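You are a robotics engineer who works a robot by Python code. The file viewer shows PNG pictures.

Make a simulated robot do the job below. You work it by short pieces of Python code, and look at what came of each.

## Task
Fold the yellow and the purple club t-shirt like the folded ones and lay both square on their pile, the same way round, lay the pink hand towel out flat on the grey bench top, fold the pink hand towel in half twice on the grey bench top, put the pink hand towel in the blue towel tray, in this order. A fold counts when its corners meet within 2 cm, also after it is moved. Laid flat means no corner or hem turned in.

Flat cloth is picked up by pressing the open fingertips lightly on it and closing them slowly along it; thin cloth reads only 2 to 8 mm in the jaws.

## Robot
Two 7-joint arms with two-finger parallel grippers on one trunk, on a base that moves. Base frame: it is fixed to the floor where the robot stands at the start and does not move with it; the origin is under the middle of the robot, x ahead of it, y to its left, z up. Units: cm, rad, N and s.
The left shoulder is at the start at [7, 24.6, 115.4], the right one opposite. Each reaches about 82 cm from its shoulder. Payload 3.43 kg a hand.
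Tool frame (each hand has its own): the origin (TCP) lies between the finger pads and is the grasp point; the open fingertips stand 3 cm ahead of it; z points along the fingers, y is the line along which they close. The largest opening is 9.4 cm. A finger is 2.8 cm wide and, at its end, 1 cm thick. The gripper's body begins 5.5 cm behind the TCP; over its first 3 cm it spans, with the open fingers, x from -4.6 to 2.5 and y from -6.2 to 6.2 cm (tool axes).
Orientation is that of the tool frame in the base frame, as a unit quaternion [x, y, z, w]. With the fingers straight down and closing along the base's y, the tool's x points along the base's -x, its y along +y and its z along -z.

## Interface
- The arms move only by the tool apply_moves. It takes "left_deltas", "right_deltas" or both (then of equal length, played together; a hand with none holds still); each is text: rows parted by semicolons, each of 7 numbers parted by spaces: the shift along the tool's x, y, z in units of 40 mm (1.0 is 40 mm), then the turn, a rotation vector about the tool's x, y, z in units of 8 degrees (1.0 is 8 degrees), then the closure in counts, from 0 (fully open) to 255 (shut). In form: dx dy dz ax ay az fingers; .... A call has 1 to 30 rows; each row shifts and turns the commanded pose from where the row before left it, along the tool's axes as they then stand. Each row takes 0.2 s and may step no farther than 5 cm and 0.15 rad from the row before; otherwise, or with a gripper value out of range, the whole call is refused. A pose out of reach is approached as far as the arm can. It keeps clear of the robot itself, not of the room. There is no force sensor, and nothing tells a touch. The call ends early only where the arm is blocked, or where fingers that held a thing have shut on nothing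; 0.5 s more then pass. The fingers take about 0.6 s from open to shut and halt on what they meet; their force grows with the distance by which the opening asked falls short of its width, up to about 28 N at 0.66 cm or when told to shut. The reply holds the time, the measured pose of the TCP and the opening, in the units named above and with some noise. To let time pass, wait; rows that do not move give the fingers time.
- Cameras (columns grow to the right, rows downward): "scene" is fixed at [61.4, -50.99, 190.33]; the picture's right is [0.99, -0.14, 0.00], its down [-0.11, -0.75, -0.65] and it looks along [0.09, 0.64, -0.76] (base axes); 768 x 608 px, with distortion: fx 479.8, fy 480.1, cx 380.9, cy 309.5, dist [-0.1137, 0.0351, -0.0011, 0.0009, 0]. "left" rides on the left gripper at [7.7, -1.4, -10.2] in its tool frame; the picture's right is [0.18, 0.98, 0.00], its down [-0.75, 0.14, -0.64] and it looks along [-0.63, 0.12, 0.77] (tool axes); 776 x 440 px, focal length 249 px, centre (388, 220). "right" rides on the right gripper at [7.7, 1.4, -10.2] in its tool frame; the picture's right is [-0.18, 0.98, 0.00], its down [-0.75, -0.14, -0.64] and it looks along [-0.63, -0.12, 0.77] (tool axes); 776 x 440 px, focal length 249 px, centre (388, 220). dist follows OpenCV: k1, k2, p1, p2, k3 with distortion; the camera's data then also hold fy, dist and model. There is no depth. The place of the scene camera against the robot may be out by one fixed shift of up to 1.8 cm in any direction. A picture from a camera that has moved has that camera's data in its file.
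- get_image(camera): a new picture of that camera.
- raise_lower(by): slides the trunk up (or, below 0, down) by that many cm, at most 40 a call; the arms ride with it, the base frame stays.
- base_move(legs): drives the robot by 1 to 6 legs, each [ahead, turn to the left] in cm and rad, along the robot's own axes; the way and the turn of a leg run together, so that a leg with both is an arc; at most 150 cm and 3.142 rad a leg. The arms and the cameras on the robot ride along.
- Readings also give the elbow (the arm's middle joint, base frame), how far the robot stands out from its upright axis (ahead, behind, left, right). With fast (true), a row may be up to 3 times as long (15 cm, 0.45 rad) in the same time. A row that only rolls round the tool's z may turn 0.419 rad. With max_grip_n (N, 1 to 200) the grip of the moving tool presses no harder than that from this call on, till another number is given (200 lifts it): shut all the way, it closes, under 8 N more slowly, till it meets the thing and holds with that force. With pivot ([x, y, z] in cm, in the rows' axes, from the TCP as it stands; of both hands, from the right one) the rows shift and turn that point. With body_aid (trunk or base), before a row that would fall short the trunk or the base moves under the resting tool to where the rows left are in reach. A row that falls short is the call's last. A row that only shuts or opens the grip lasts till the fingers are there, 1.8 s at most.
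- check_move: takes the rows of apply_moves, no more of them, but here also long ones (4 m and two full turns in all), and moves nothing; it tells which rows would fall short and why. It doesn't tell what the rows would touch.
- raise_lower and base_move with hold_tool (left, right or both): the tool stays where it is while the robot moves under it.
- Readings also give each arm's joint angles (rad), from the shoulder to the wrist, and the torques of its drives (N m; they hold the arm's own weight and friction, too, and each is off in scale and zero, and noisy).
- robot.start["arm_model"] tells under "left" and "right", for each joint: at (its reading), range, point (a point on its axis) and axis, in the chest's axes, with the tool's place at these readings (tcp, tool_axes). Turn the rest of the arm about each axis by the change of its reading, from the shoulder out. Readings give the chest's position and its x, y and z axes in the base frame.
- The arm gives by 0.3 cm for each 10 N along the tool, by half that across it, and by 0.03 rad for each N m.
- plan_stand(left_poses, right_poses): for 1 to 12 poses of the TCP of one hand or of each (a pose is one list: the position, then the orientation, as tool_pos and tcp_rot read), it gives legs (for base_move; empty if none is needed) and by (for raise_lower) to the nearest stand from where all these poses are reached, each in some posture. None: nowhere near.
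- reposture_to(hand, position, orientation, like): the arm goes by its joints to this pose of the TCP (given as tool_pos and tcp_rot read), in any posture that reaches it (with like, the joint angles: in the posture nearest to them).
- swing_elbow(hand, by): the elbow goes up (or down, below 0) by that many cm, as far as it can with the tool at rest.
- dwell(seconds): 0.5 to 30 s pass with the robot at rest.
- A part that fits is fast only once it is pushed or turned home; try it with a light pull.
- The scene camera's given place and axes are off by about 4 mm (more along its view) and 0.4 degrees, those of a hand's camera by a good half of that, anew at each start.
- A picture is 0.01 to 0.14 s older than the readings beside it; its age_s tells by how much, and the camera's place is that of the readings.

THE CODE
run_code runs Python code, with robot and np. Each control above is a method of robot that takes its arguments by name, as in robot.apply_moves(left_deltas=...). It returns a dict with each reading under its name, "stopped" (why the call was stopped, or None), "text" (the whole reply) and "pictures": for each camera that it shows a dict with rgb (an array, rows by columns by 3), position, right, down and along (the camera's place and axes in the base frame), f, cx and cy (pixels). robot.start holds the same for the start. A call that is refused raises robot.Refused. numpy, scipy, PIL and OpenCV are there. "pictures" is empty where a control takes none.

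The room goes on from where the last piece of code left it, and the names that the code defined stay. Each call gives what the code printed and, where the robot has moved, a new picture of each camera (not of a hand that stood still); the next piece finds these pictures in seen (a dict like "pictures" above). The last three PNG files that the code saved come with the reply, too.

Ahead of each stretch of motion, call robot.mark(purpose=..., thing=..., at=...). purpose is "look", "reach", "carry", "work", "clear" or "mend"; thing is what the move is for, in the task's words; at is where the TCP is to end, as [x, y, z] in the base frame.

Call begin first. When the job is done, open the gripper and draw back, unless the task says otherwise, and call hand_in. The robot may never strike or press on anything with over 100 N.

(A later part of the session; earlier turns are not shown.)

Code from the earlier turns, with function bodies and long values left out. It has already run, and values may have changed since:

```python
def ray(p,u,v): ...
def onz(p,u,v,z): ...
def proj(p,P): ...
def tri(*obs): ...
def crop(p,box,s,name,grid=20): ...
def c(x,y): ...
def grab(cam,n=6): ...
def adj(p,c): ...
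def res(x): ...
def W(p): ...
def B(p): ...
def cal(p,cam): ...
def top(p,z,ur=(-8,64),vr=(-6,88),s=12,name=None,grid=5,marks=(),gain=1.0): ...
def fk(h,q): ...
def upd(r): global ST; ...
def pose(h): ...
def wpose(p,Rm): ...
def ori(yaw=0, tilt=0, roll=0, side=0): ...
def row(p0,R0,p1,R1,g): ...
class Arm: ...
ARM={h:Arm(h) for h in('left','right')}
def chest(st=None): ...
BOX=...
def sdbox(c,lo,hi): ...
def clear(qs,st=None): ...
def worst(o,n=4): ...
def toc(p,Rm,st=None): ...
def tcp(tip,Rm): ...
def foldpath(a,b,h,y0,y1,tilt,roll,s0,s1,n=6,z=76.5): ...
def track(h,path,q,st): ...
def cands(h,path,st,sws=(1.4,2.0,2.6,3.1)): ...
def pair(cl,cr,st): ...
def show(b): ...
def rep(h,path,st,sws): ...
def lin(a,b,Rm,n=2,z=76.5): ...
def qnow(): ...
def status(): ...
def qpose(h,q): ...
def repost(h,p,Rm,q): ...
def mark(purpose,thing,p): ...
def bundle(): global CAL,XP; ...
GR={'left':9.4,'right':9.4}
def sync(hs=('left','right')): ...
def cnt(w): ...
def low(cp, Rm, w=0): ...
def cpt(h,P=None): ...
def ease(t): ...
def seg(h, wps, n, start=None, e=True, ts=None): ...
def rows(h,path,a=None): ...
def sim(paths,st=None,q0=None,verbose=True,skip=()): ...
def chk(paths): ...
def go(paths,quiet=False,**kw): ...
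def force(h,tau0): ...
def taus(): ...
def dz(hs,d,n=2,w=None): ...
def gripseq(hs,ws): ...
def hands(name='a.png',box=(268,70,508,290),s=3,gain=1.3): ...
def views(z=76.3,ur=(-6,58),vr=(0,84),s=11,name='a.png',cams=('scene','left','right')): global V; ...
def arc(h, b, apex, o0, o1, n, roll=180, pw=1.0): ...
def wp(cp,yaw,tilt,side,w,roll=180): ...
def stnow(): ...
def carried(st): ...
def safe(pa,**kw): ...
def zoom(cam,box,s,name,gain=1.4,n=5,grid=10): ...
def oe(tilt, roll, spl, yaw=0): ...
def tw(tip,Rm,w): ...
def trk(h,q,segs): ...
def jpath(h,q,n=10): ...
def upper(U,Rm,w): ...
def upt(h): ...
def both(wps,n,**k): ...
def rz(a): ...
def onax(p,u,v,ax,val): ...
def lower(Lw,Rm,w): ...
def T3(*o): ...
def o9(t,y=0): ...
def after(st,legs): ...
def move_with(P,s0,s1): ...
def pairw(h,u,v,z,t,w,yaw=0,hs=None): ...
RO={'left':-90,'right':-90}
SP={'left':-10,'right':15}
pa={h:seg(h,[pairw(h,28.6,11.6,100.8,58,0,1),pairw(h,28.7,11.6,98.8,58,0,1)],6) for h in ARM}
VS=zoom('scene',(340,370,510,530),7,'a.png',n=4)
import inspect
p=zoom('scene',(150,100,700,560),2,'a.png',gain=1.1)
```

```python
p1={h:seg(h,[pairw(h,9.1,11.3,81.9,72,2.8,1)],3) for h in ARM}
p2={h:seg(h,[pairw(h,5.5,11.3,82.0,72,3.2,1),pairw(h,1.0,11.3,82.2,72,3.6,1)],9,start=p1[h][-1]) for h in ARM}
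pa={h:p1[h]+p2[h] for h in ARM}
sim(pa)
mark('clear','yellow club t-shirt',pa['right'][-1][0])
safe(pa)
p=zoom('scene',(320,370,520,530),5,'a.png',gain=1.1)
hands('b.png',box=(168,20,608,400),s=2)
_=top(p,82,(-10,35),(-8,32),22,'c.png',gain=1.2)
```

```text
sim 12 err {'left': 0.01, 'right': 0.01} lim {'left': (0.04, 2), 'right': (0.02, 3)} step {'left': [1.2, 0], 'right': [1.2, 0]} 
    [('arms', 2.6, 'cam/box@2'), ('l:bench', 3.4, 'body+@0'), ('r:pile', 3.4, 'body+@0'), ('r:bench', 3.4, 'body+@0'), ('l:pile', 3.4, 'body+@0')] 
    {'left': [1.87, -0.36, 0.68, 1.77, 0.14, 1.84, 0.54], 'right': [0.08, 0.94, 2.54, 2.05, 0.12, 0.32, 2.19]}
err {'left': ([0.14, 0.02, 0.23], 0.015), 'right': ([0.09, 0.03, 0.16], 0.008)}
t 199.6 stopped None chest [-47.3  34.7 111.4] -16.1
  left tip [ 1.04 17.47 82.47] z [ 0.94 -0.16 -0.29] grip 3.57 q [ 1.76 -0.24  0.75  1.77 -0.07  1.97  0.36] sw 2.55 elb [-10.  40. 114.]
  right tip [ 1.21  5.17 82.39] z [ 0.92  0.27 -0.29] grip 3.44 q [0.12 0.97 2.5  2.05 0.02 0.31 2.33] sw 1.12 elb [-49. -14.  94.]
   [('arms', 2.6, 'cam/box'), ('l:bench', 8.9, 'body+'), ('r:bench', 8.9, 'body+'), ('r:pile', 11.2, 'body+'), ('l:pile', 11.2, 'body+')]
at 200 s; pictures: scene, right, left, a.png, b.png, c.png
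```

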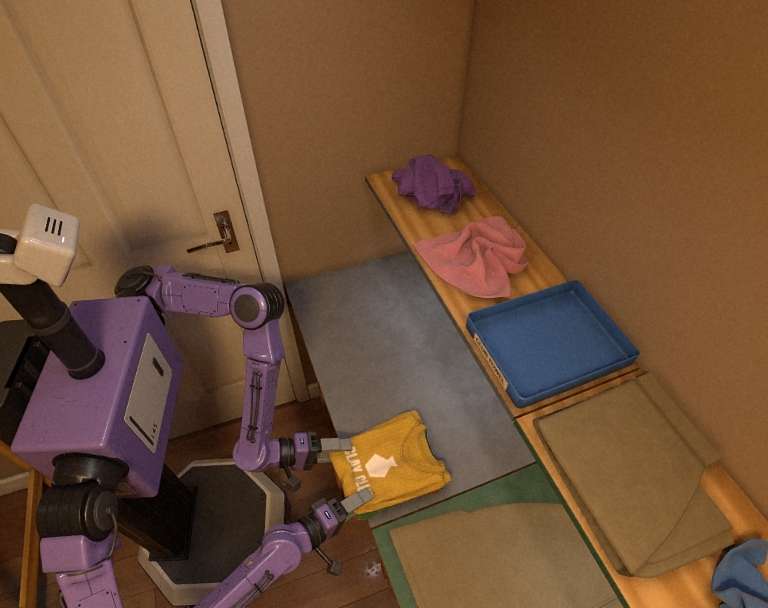

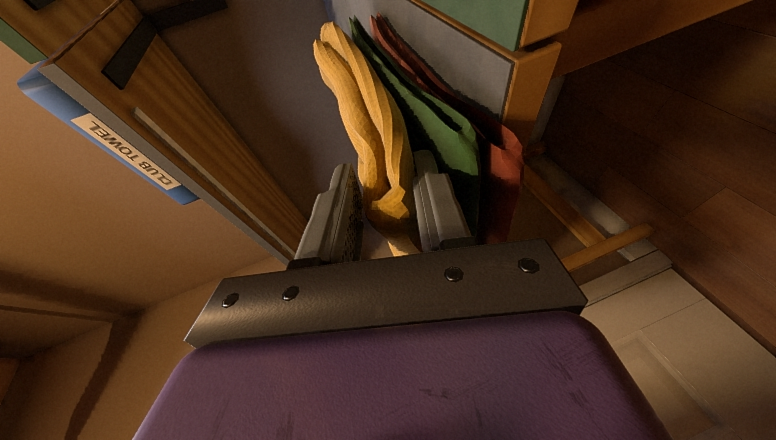

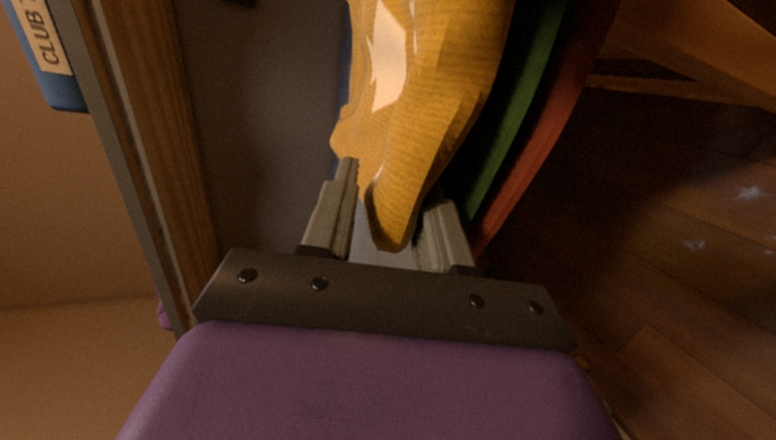

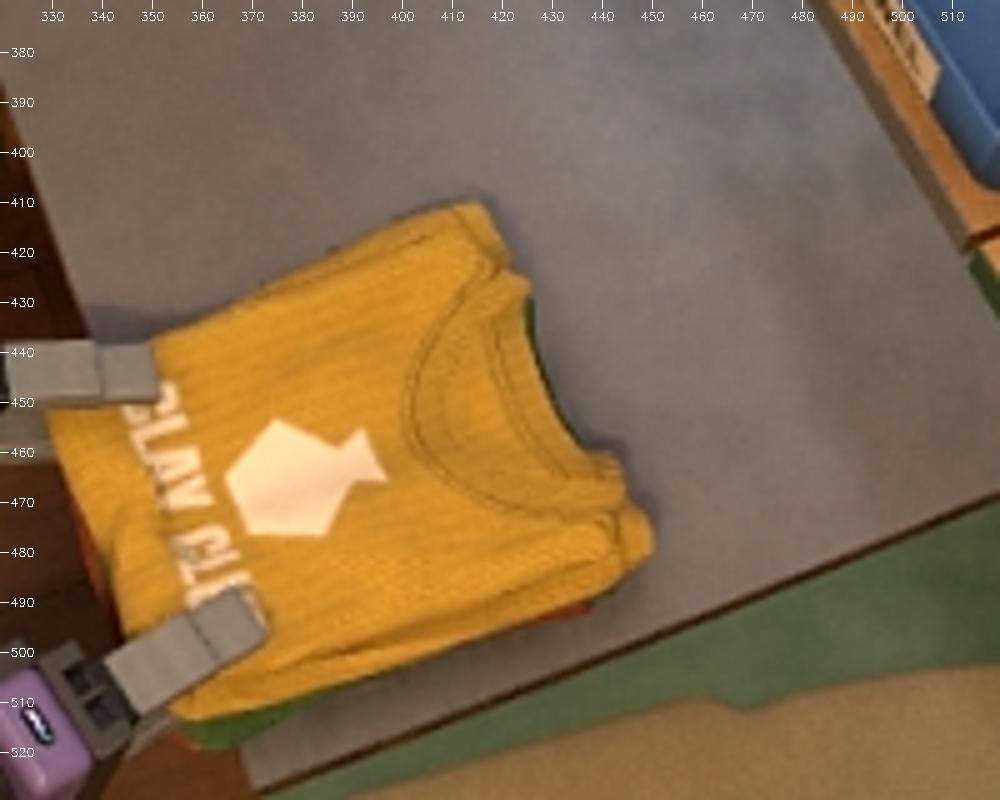

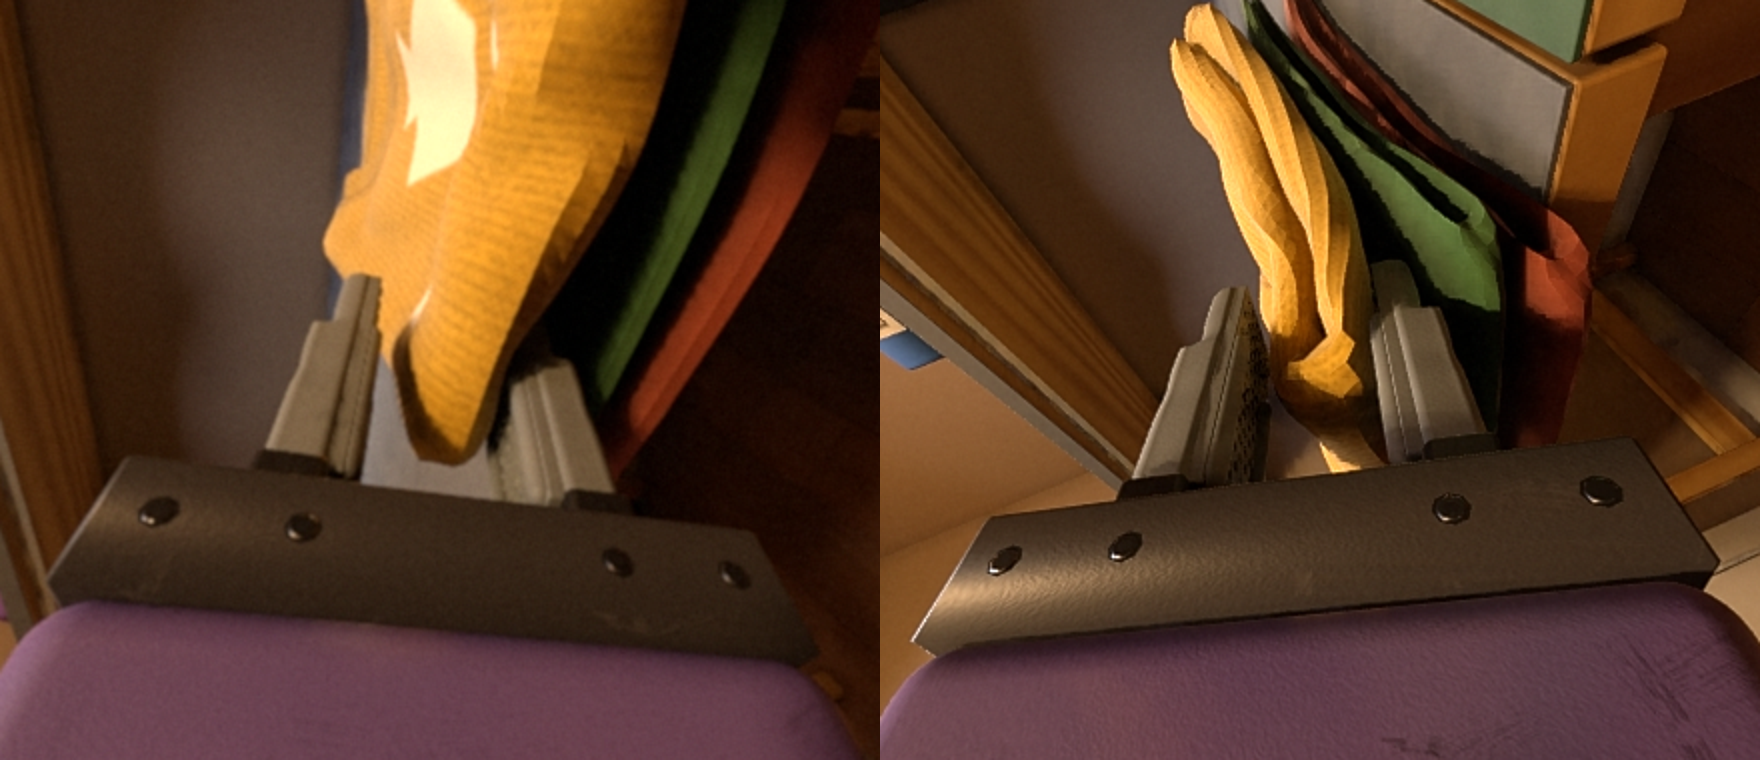

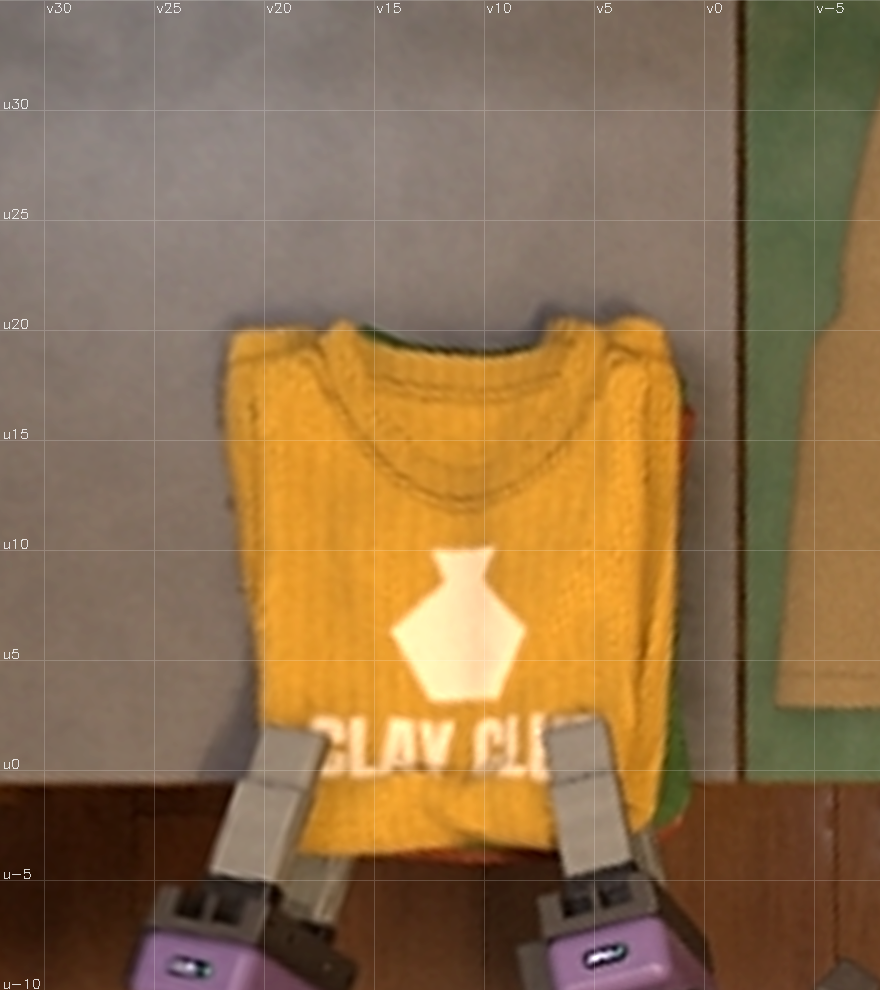

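```python
pa={h:seg(h,[pairw(h,9.1,11.3,82.15,72,3.6,1)],10) for h in ARM}
sim(pa)
mark('mend','pile of folded club t-shirts',pa['right'][-1][0])
safe(pa)
p=zoom('scene',(320,370,520,530),5,'a.png',gain=1.1)
hands('b.png',box=(168,20,608,400),s=2)
_=top(p,82,(-10,35),(-8,32),22,'c.png',gain=1.2)
```

```text
sim 10 err {'left': 0.01, 'right': 0.01} lim {'left': (0.17, 2), 'right': (0.09, 3)} step {'left': [1.1, 0], 'right': [1.1, 0]} 
    [('arms', 2.6, 'cam/box@8'), ('r:pile', 3.6, 'body+@9'), ('l:pile', 3.6, 'body+@9'), ('l:bench', 3.7, 'body+@9'), ('r:bench', 3.8, 'body+@9')] 
    {'left': [1.71, -0.1, 0.76, 1.62, -0.07, 1.72, 0.35], 'right': [0.49, 0.84, 2.24, 1.78, 0.2, 0.3, 2.23]}
err {'left': ([-0.37, -0.01, 0.28], 0.007), 'right': ([-0.15, -0.01, 0.19], 0.009)}
t 202.4 stopped None chest [-47.5  34.7 111.4] -16.1
  left tip [ 8.63 17.43 82.45] z [ 0.94 -0.16 -0.3 ] grip 3.58 q [ 1.72 -0.11  0.75  1.63 -0.07  1.73  0.36] sw 2.49 elb [ -8.  44. 113.]
  right tip [ 9.07  5.14 82.37] z [ 0.92  0.27 -0.29] grip 3.49 q [0.48 0.83 2.26 1.78 0.19 0.3  2.23] sw 1.13 elb [-42. -13.  93.]
   [('arms', 2.6, 'cam/box'), ('r:pile', 3.8, 'body+'), ('r:bench', 3.9, 'body+'), ('l:bench', 4.0, 'body+'), ('l:pile', 4.0, 'body+')]
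at 202 s; pictures: scene, right, left, a.png, b.png, c.png
```

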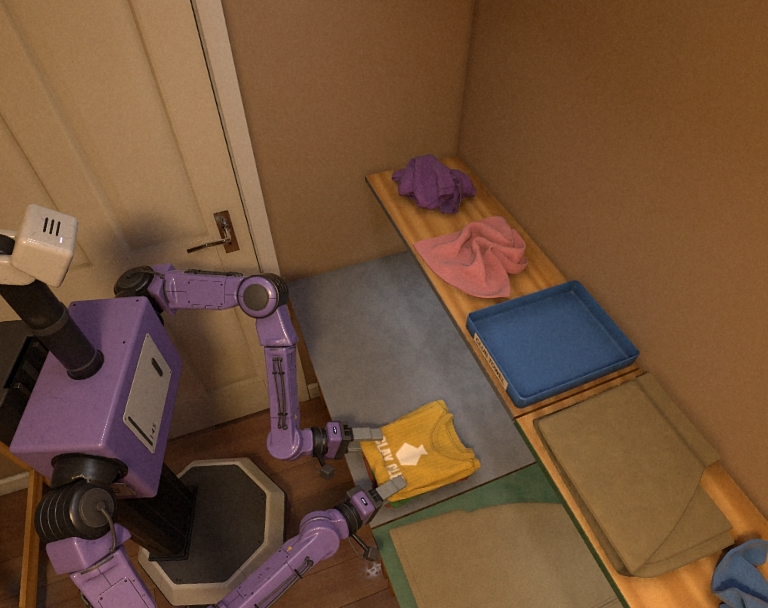

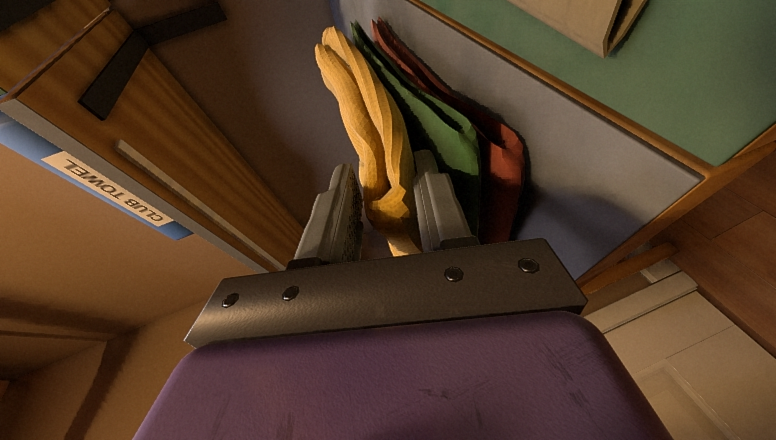

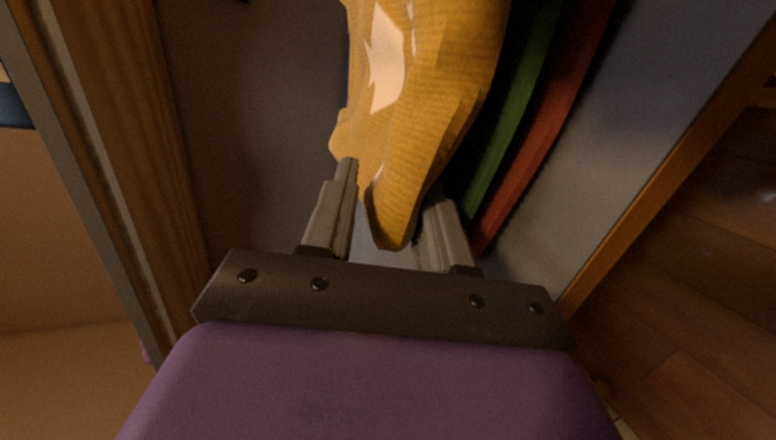

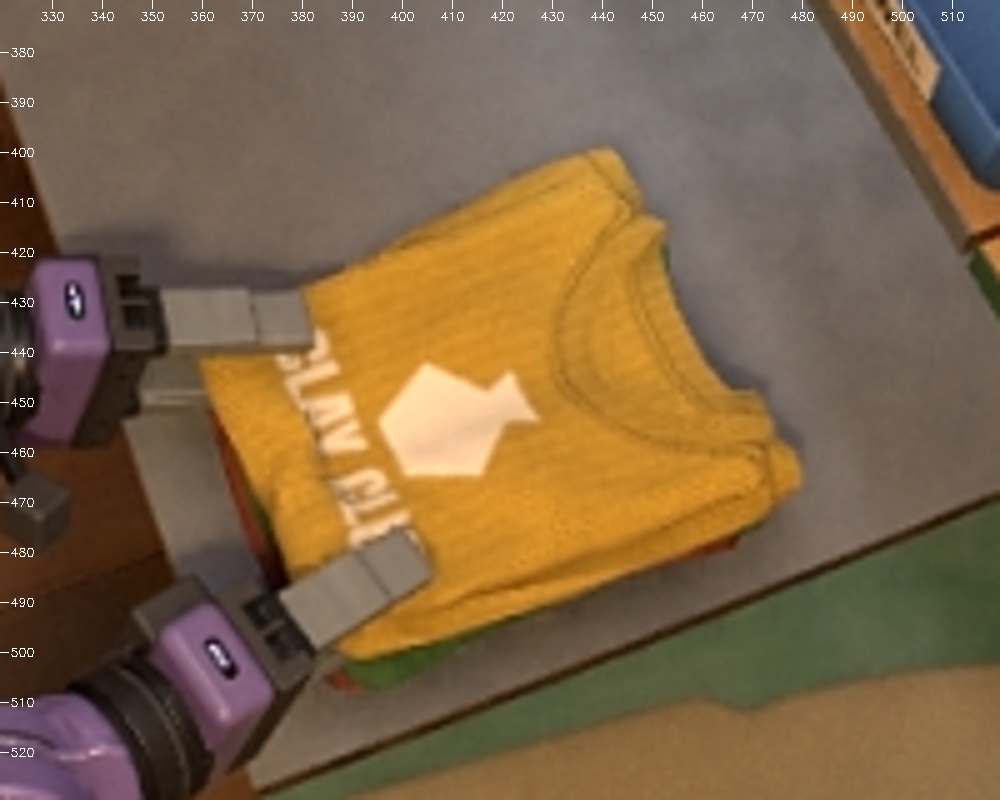

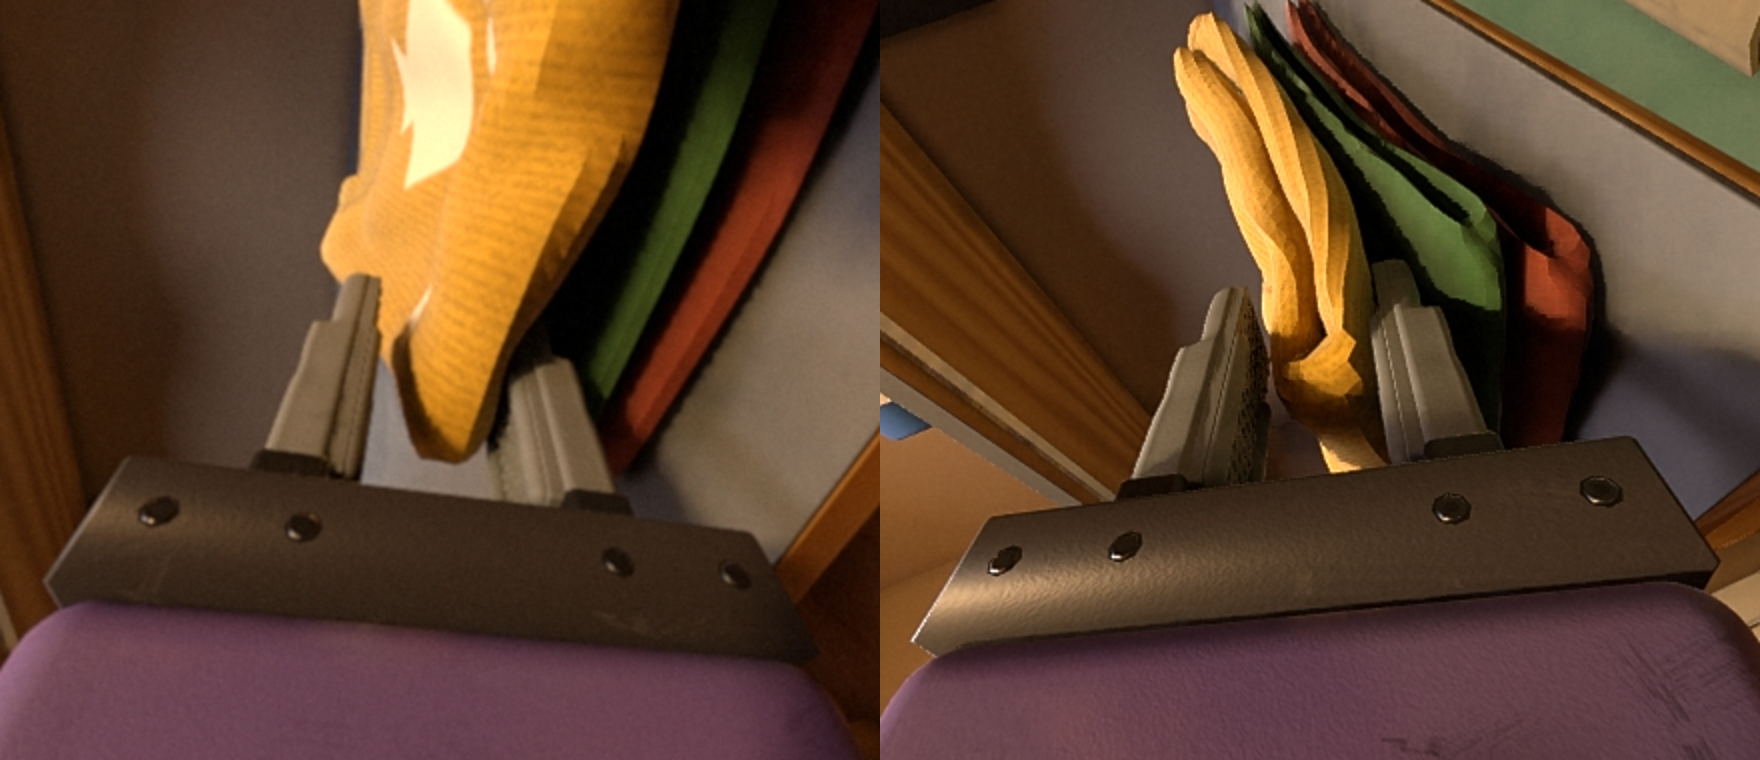

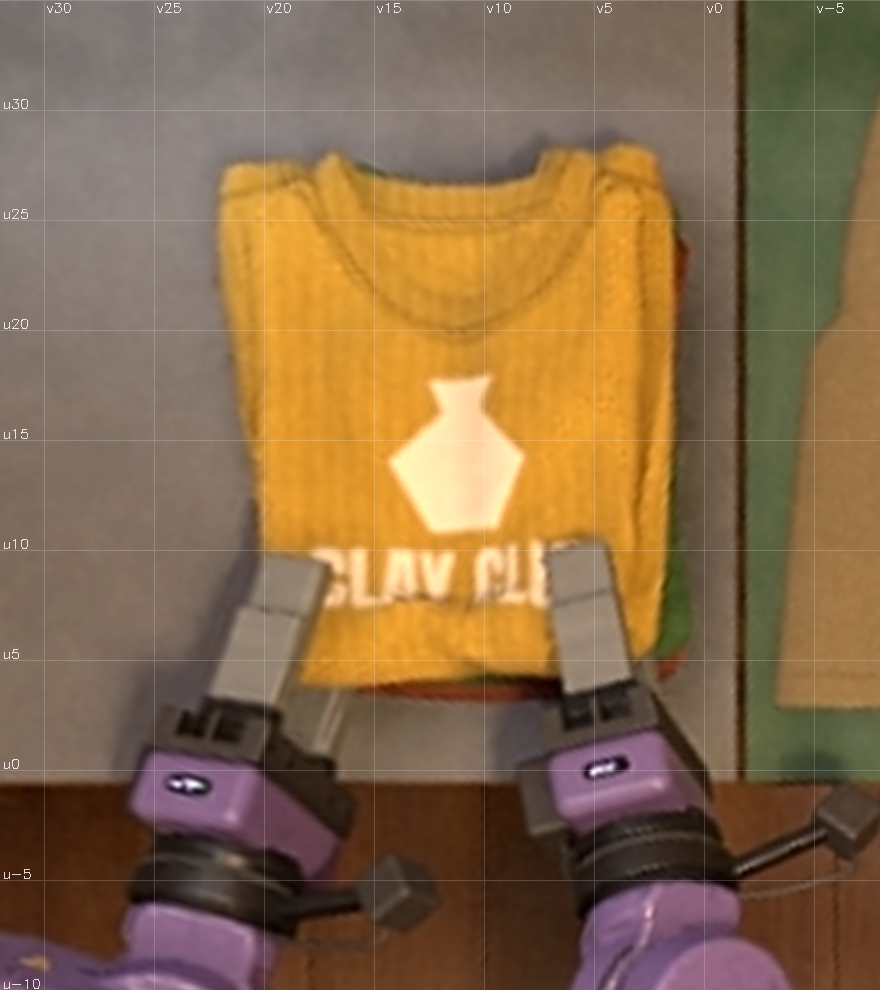

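```python
p1={h:seg(h,[pairw(h,9.0,11.3,83.15,72,3.6,1)],3) for h in ARM}
p2={h:seg(h,[pairw(h,6.2,11.3,83.15,72,3.6,1)],4,start=p1[h][-1]) for h in ARM}
pa={h:p1[h]+p2[h] for h in ARM}
mark('clear','yellow club t-shirt',pa['right'][-1][0])
safe(pa)
p=zoom('scene',(320,370,520,530),5,'a.png',gain=1.1)
hands('b.png',box=(168,20,608,400),s=2)
_=top(p,82,(-10,35),(-8,32),22,'c.png',gain=1.2)
```

```text
err {'left': ([-0.03, -0.05, 0.02], 0.005), 'right': ([0.02, 0.01, 0.0], 0.004)}
t 204.2 stopped None chest [-47.3  34.6 111.4] -16.1
  left tip [ 6.06 17.39 83.17] z [ 0.94 -0.16 -0.3 ] grip 3.68 q [ 1.76 -0.14  0.76  1.7  -0.06  1.81  0.36] sw 2.51 elb [ -8.  43. 114.]
  right tip [ 6.33  5.16 83.17] z [ 0.92  0.27 -0.29] grip 3.51 q [0.38 0.9  2.33 1.91 0.14 0.34 2.25] sw 1.13 elb [-44. -14.  94.]
   [('arms', 2.6, 'cam/box'), ('r:bench', 5.9, 'body+'), ('l:bench', 5.9, 'body+'), ('r:pile', 6.6, 'body+'), ('l:pile', 6.8, 'body+')]
at 205 s; pictures: scene, right, left, a.png, b.png, c.png
```

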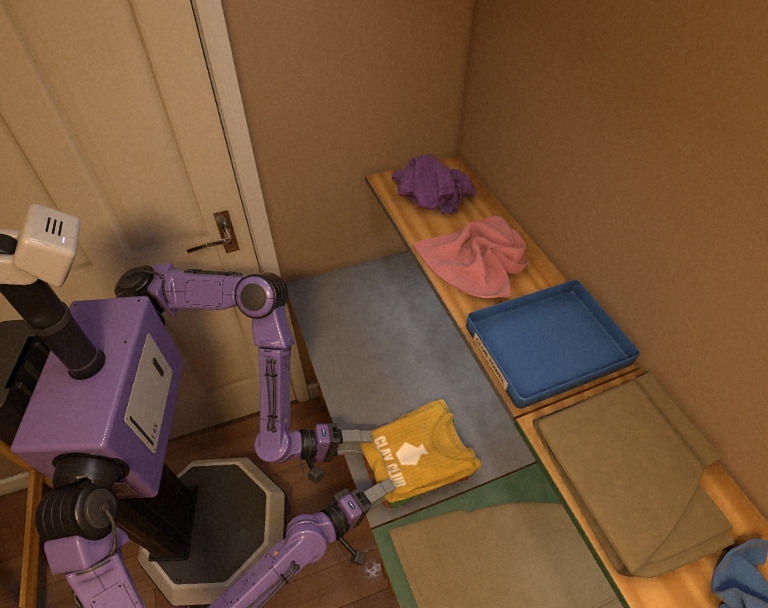

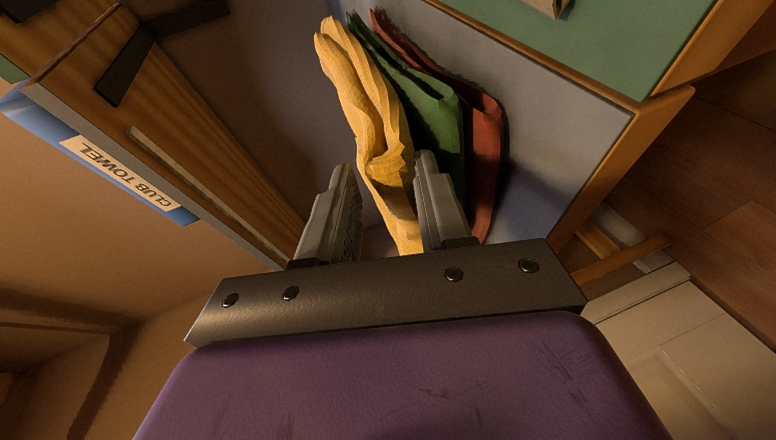

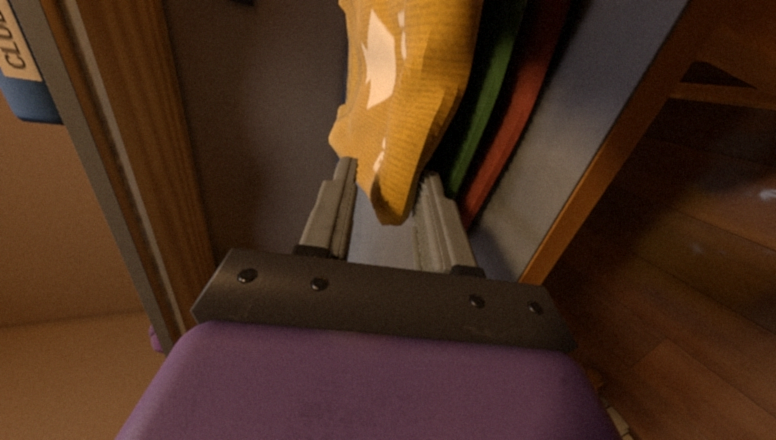

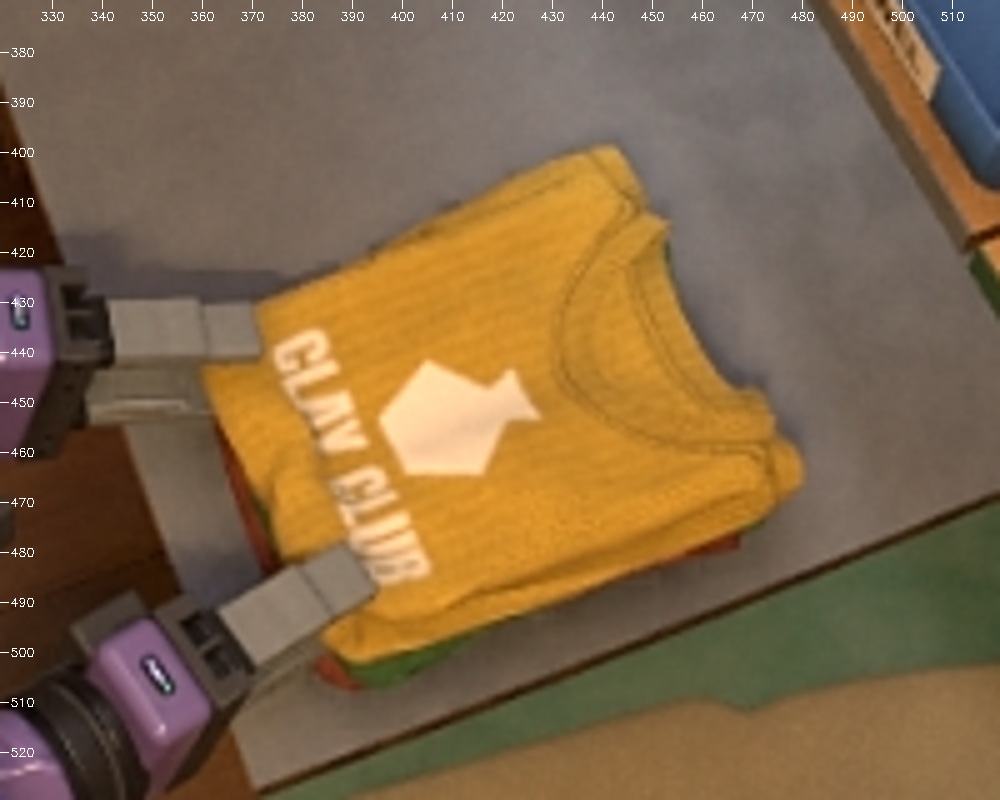

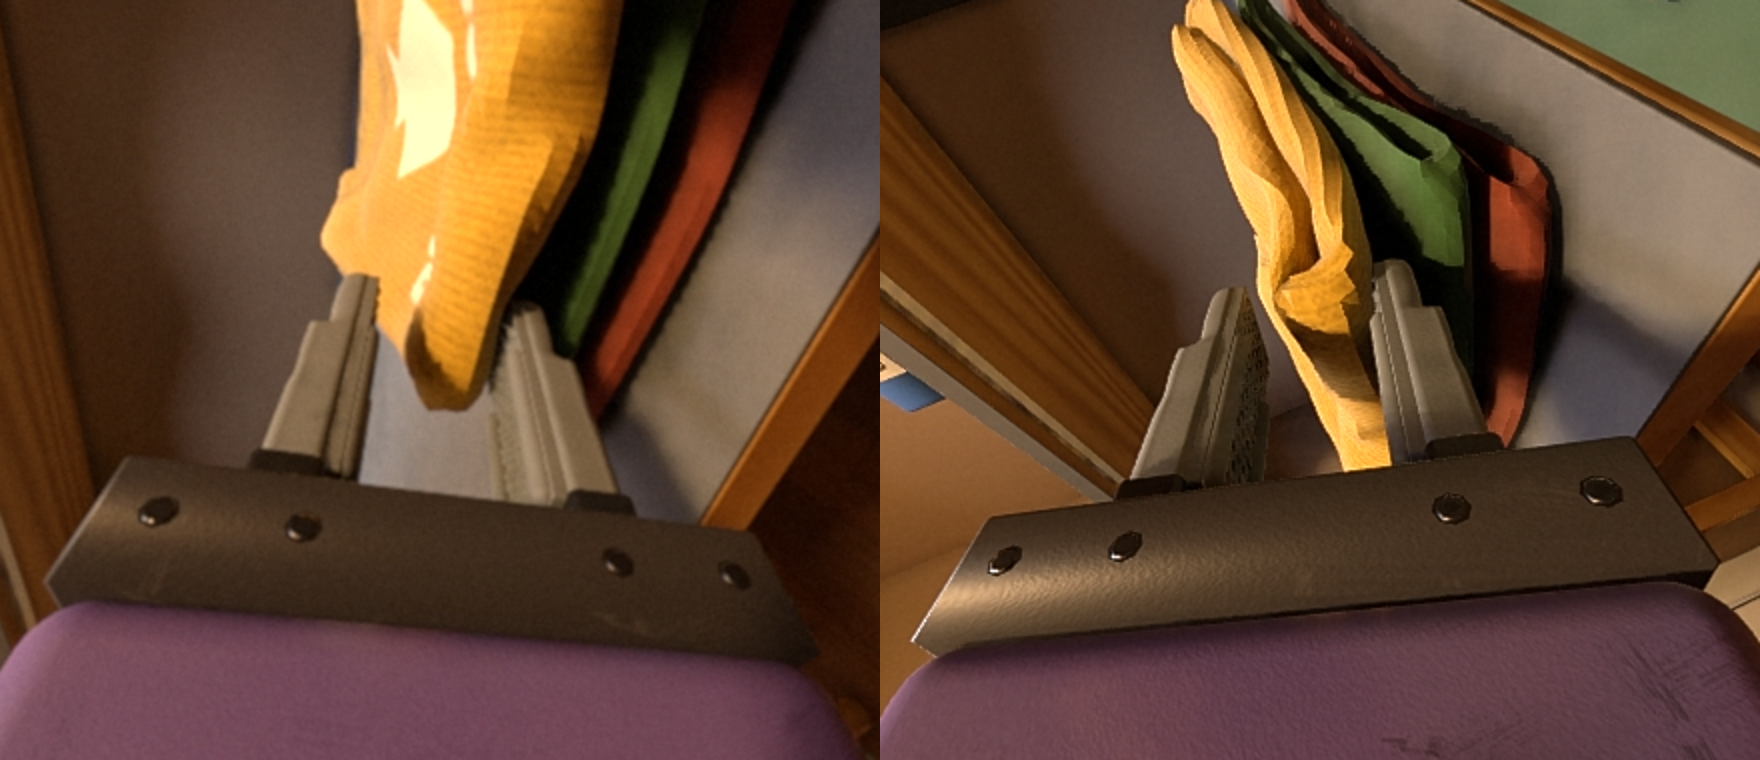

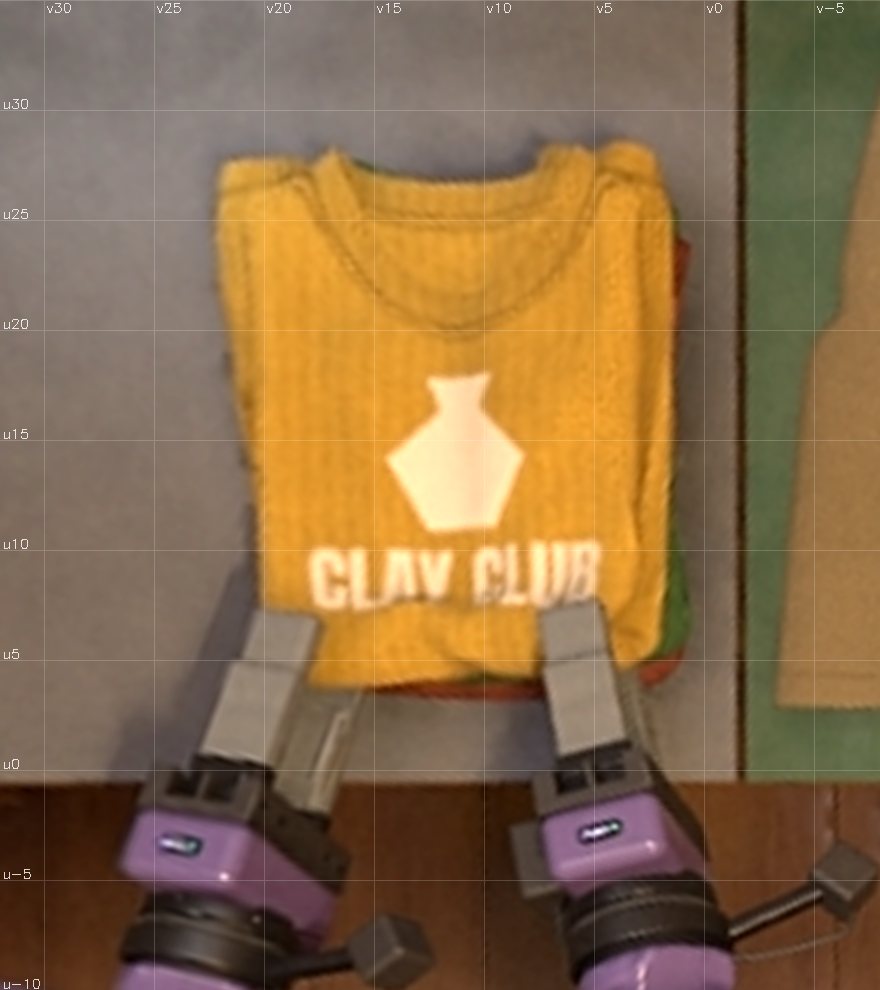

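```python
pa={h:seg(h,[pairw(h,3.2,11.3,83.15,72,3.6,1),pairw(h,0.3,11.3,83.6,70,4.5,1)],7) for h in ARM}
sim(pa)
mark('clear','yellow club t-shirt',pa['right'][-1][0])
safe(pa)
p=zoom('scene',(340,380,500,520),7,'a.png',gain=1.1,n=8)
hands('b.png',box=(168,0,608,380),s=2)
_=top(p,82,(-2,32),(-4,28),28,'c.png',gain=1.2)
```

```text
sim 7 err {'left': 0.01, 'right': 0.01} lim {'left': (0.19, 2), 'right': (0.1, 3)} step {'left': [1.1, 0.012], 'right': [1.1, 0.012]} 
    [('arms', 2.6, 'cam/box@6'), ('l:bench', 6.2, 'body+@0'), ('r:bench', 6.2, 'body+@0'), ('r:pile', 7.2, 'body+@0'), ('l:pile', 7.2, 'body+@0')] 
    {'left': [1.8, -0.21, 0.81, 1.82, -0.02, 1.95, 0.35], 'right': [0.16, 1.04, 2.47, 2.12, 0.07, 0.38, 2.33]}
err {'left': ([-0.06, 0.0, 0.03], 0.003), 'right': ([0.0, -0.01, 0.03], 0.008)}
t 206.6 stopped None chest [-47.2  34.6 111.2] -16.1
  left tip [ 0.13 17.45 83.63] z [ 0.93 -0.16 -0.34] grip 4.4 q [ 1.8  -0.21  0.81  1.83 -0.01  1.96  0.35] sw 2.52 elb [ -9.  41. 116.]
  right tip [ 0.42  5.14 83.65] z [ 0.91  0.27 -0.32] grip 4.54 q [0.19 1.06 2.44 2.12 0.   0.38 2.42] sw 1.21 elb [-49. -16.  96.]
   [('arms', 2.6, 'cam/box'), ('r:bench', 10.5, 'body+'), ('l:bench', 10.6, 'body+'), ('l:chest', 12.2, 'wrist'), ('r:pile', 12.4, 'body+')]
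at 207 s; pictures: scene, right, left, a.png, b.png, c.png
```

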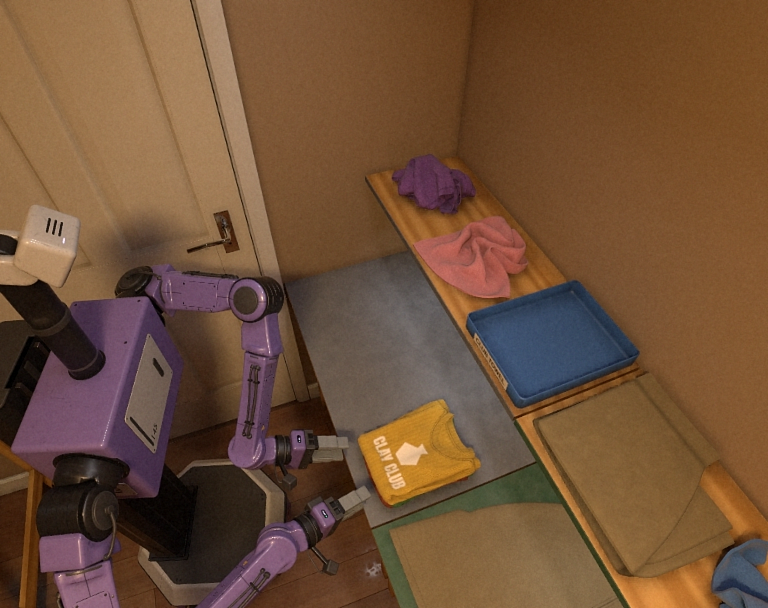

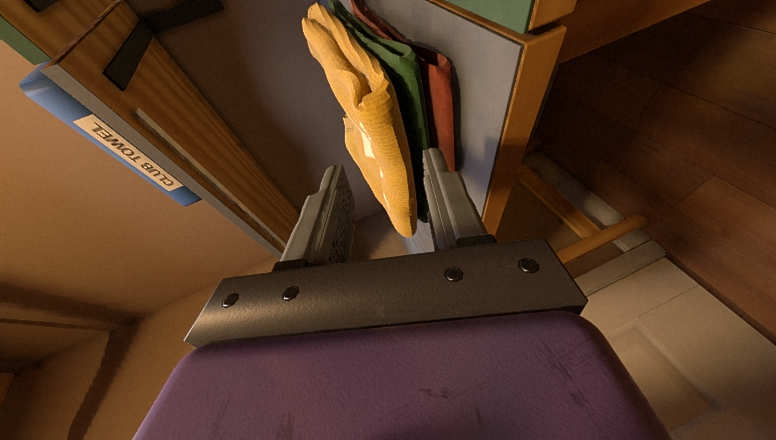

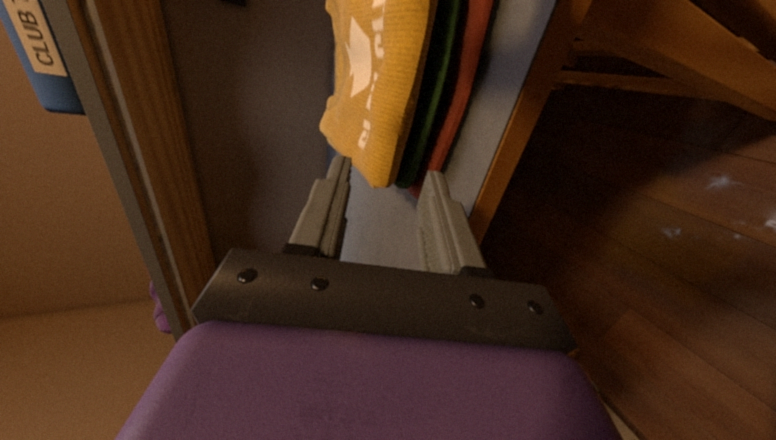

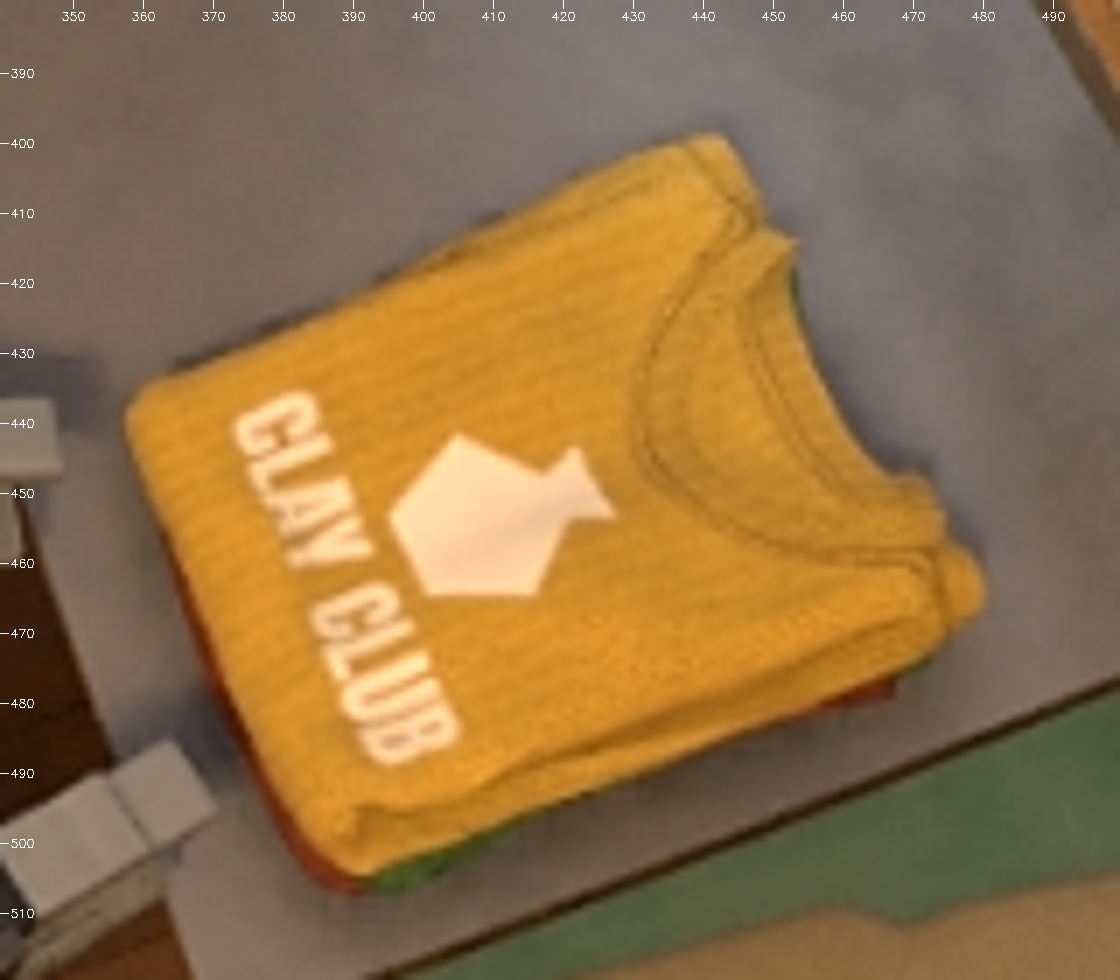

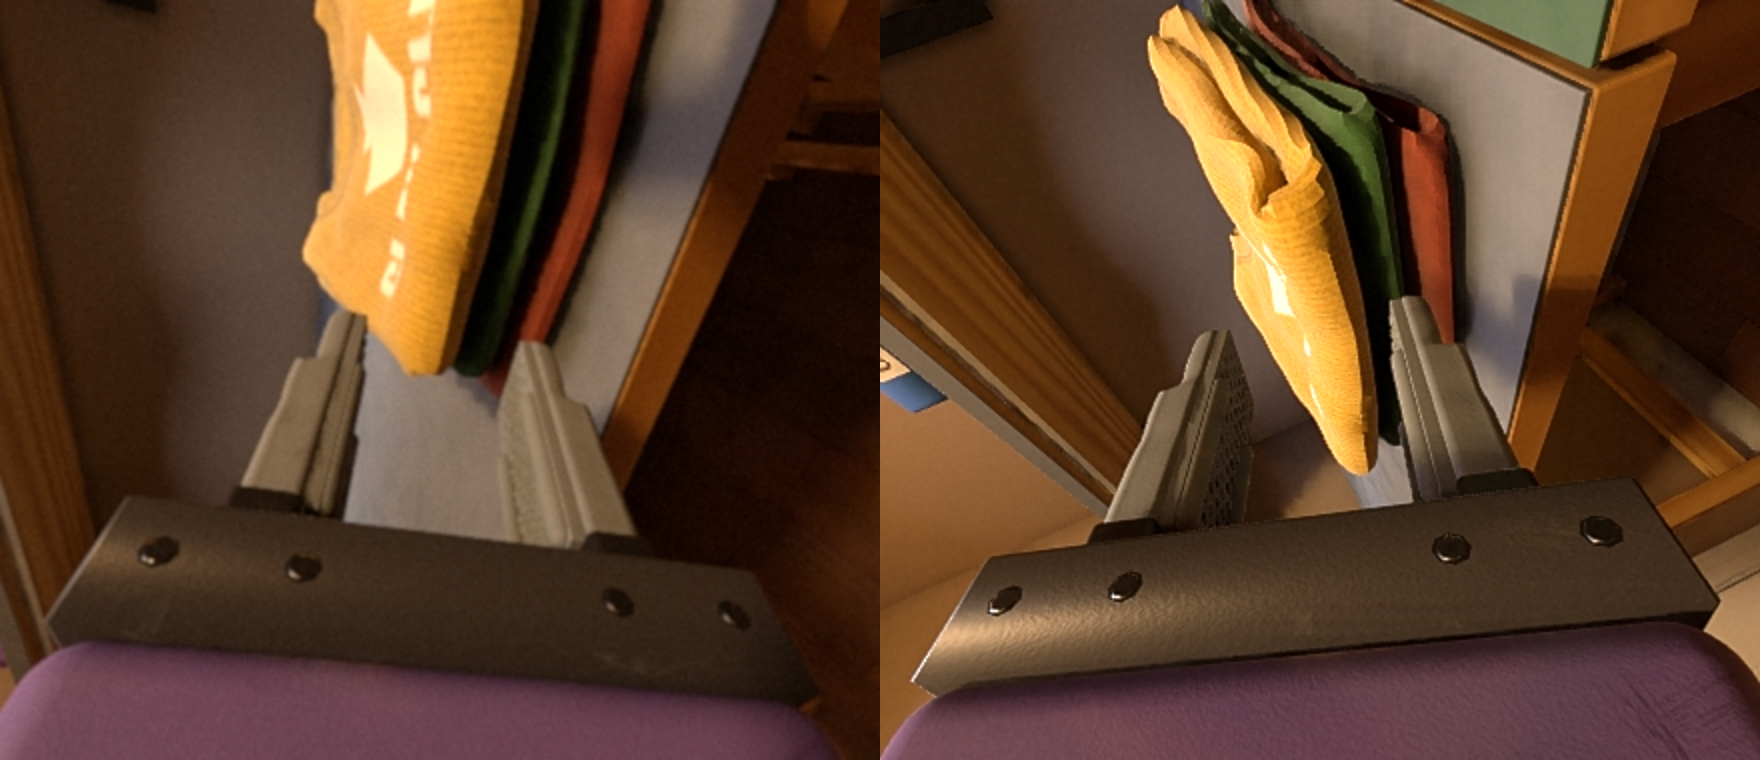

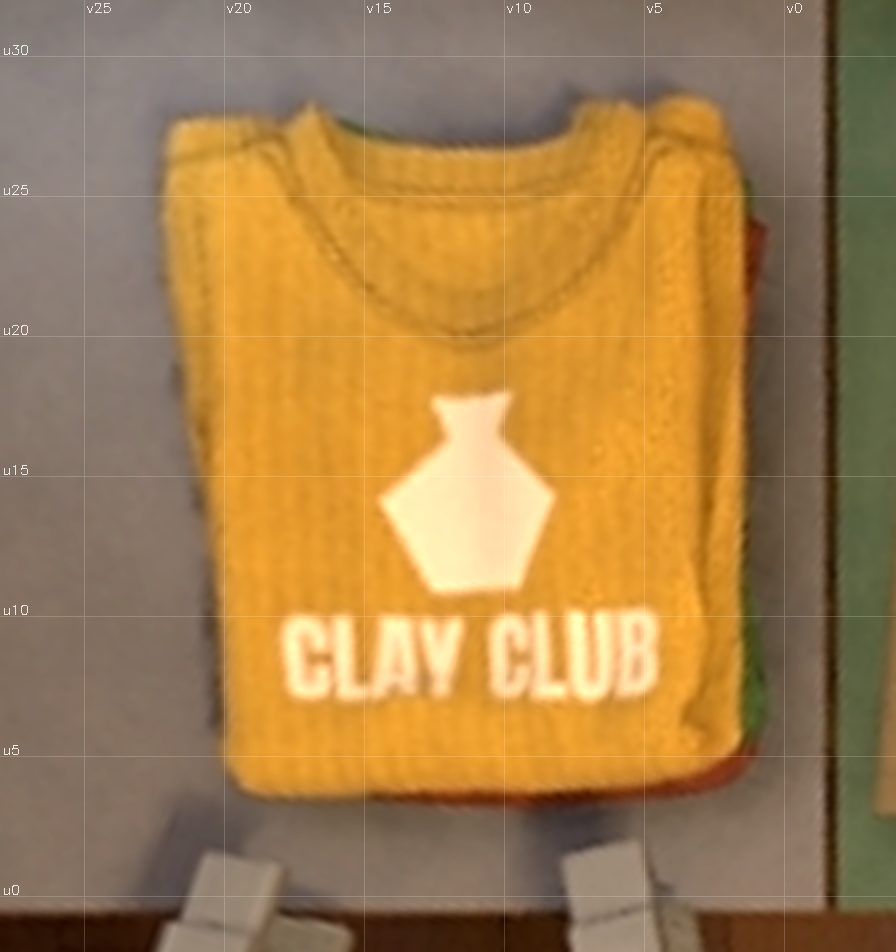

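```python
PS=zoom('scene',(405,385,495,485),11,'a.png',gain=1.15,n=12,grid=5)
PL=zoom('left',(300,60,380,160),10,'b.png',gain=1.6,n=10,grid=5)
PR=zoom('right',(290,0,430,140),7,'c.png',gain=1.0,n=6,grid=10)
for k,p in (('s',PS),('l',PL),('r',PR)): print(k,B(p['position']).round(1))
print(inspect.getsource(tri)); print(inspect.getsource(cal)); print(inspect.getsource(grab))
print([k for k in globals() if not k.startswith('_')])
```

```text
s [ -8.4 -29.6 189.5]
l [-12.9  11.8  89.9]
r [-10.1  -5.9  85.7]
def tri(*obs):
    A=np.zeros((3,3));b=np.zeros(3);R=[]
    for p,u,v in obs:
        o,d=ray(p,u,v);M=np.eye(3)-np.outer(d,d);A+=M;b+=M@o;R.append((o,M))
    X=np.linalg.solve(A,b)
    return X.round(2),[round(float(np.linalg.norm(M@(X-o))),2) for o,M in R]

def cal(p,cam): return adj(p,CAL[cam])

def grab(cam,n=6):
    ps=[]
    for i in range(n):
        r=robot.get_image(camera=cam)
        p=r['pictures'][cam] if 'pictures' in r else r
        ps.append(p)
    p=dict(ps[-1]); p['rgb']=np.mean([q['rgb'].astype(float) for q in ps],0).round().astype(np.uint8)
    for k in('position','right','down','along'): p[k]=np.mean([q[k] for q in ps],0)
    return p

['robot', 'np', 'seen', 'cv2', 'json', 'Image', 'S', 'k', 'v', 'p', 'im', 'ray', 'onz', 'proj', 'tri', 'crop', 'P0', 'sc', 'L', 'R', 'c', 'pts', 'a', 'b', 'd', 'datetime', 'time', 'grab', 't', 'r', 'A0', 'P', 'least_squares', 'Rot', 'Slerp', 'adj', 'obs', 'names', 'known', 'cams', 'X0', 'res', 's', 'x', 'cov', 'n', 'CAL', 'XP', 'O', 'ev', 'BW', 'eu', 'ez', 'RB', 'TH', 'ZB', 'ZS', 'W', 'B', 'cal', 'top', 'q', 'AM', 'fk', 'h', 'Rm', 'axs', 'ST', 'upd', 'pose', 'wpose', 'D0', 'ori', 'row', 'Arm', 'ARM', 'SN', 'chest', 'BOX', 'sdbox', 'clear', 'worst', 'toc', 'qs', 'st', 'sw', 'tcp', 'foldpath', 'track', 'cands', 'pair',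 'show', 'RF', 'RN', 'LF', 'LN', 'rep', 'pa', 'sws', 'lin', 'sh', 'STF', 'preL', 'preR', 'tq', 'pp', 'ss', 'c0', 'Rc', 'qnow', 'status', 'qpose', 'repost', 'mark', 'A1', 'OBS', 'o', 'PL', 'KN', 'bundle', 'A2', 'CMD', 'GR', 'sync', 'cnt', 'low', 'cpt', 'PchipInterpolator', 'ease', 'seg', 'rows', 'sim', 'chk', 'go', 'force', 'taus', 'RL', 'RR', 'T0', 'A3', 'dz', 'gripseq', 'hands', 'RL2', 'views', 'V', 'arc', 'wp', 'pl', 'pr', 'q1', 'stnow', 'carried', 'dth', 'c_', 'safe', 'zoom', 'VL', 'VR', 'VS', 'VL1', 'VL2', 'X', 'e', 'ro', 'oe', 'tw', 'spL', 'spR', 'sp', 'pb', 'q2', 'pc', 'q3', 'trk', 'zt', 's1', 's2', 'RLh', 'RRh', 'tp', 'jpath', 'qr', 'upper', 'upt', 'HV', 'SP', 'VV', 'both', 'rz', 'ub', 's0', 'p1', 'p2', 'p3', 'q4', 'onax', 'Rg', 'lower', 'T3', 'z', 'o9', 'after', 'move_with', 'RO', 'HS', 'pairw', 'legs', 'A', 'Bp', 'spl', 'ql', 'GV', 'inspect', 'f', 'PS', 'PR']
at 207 s; pictures: a.png, b.png, c.png
```

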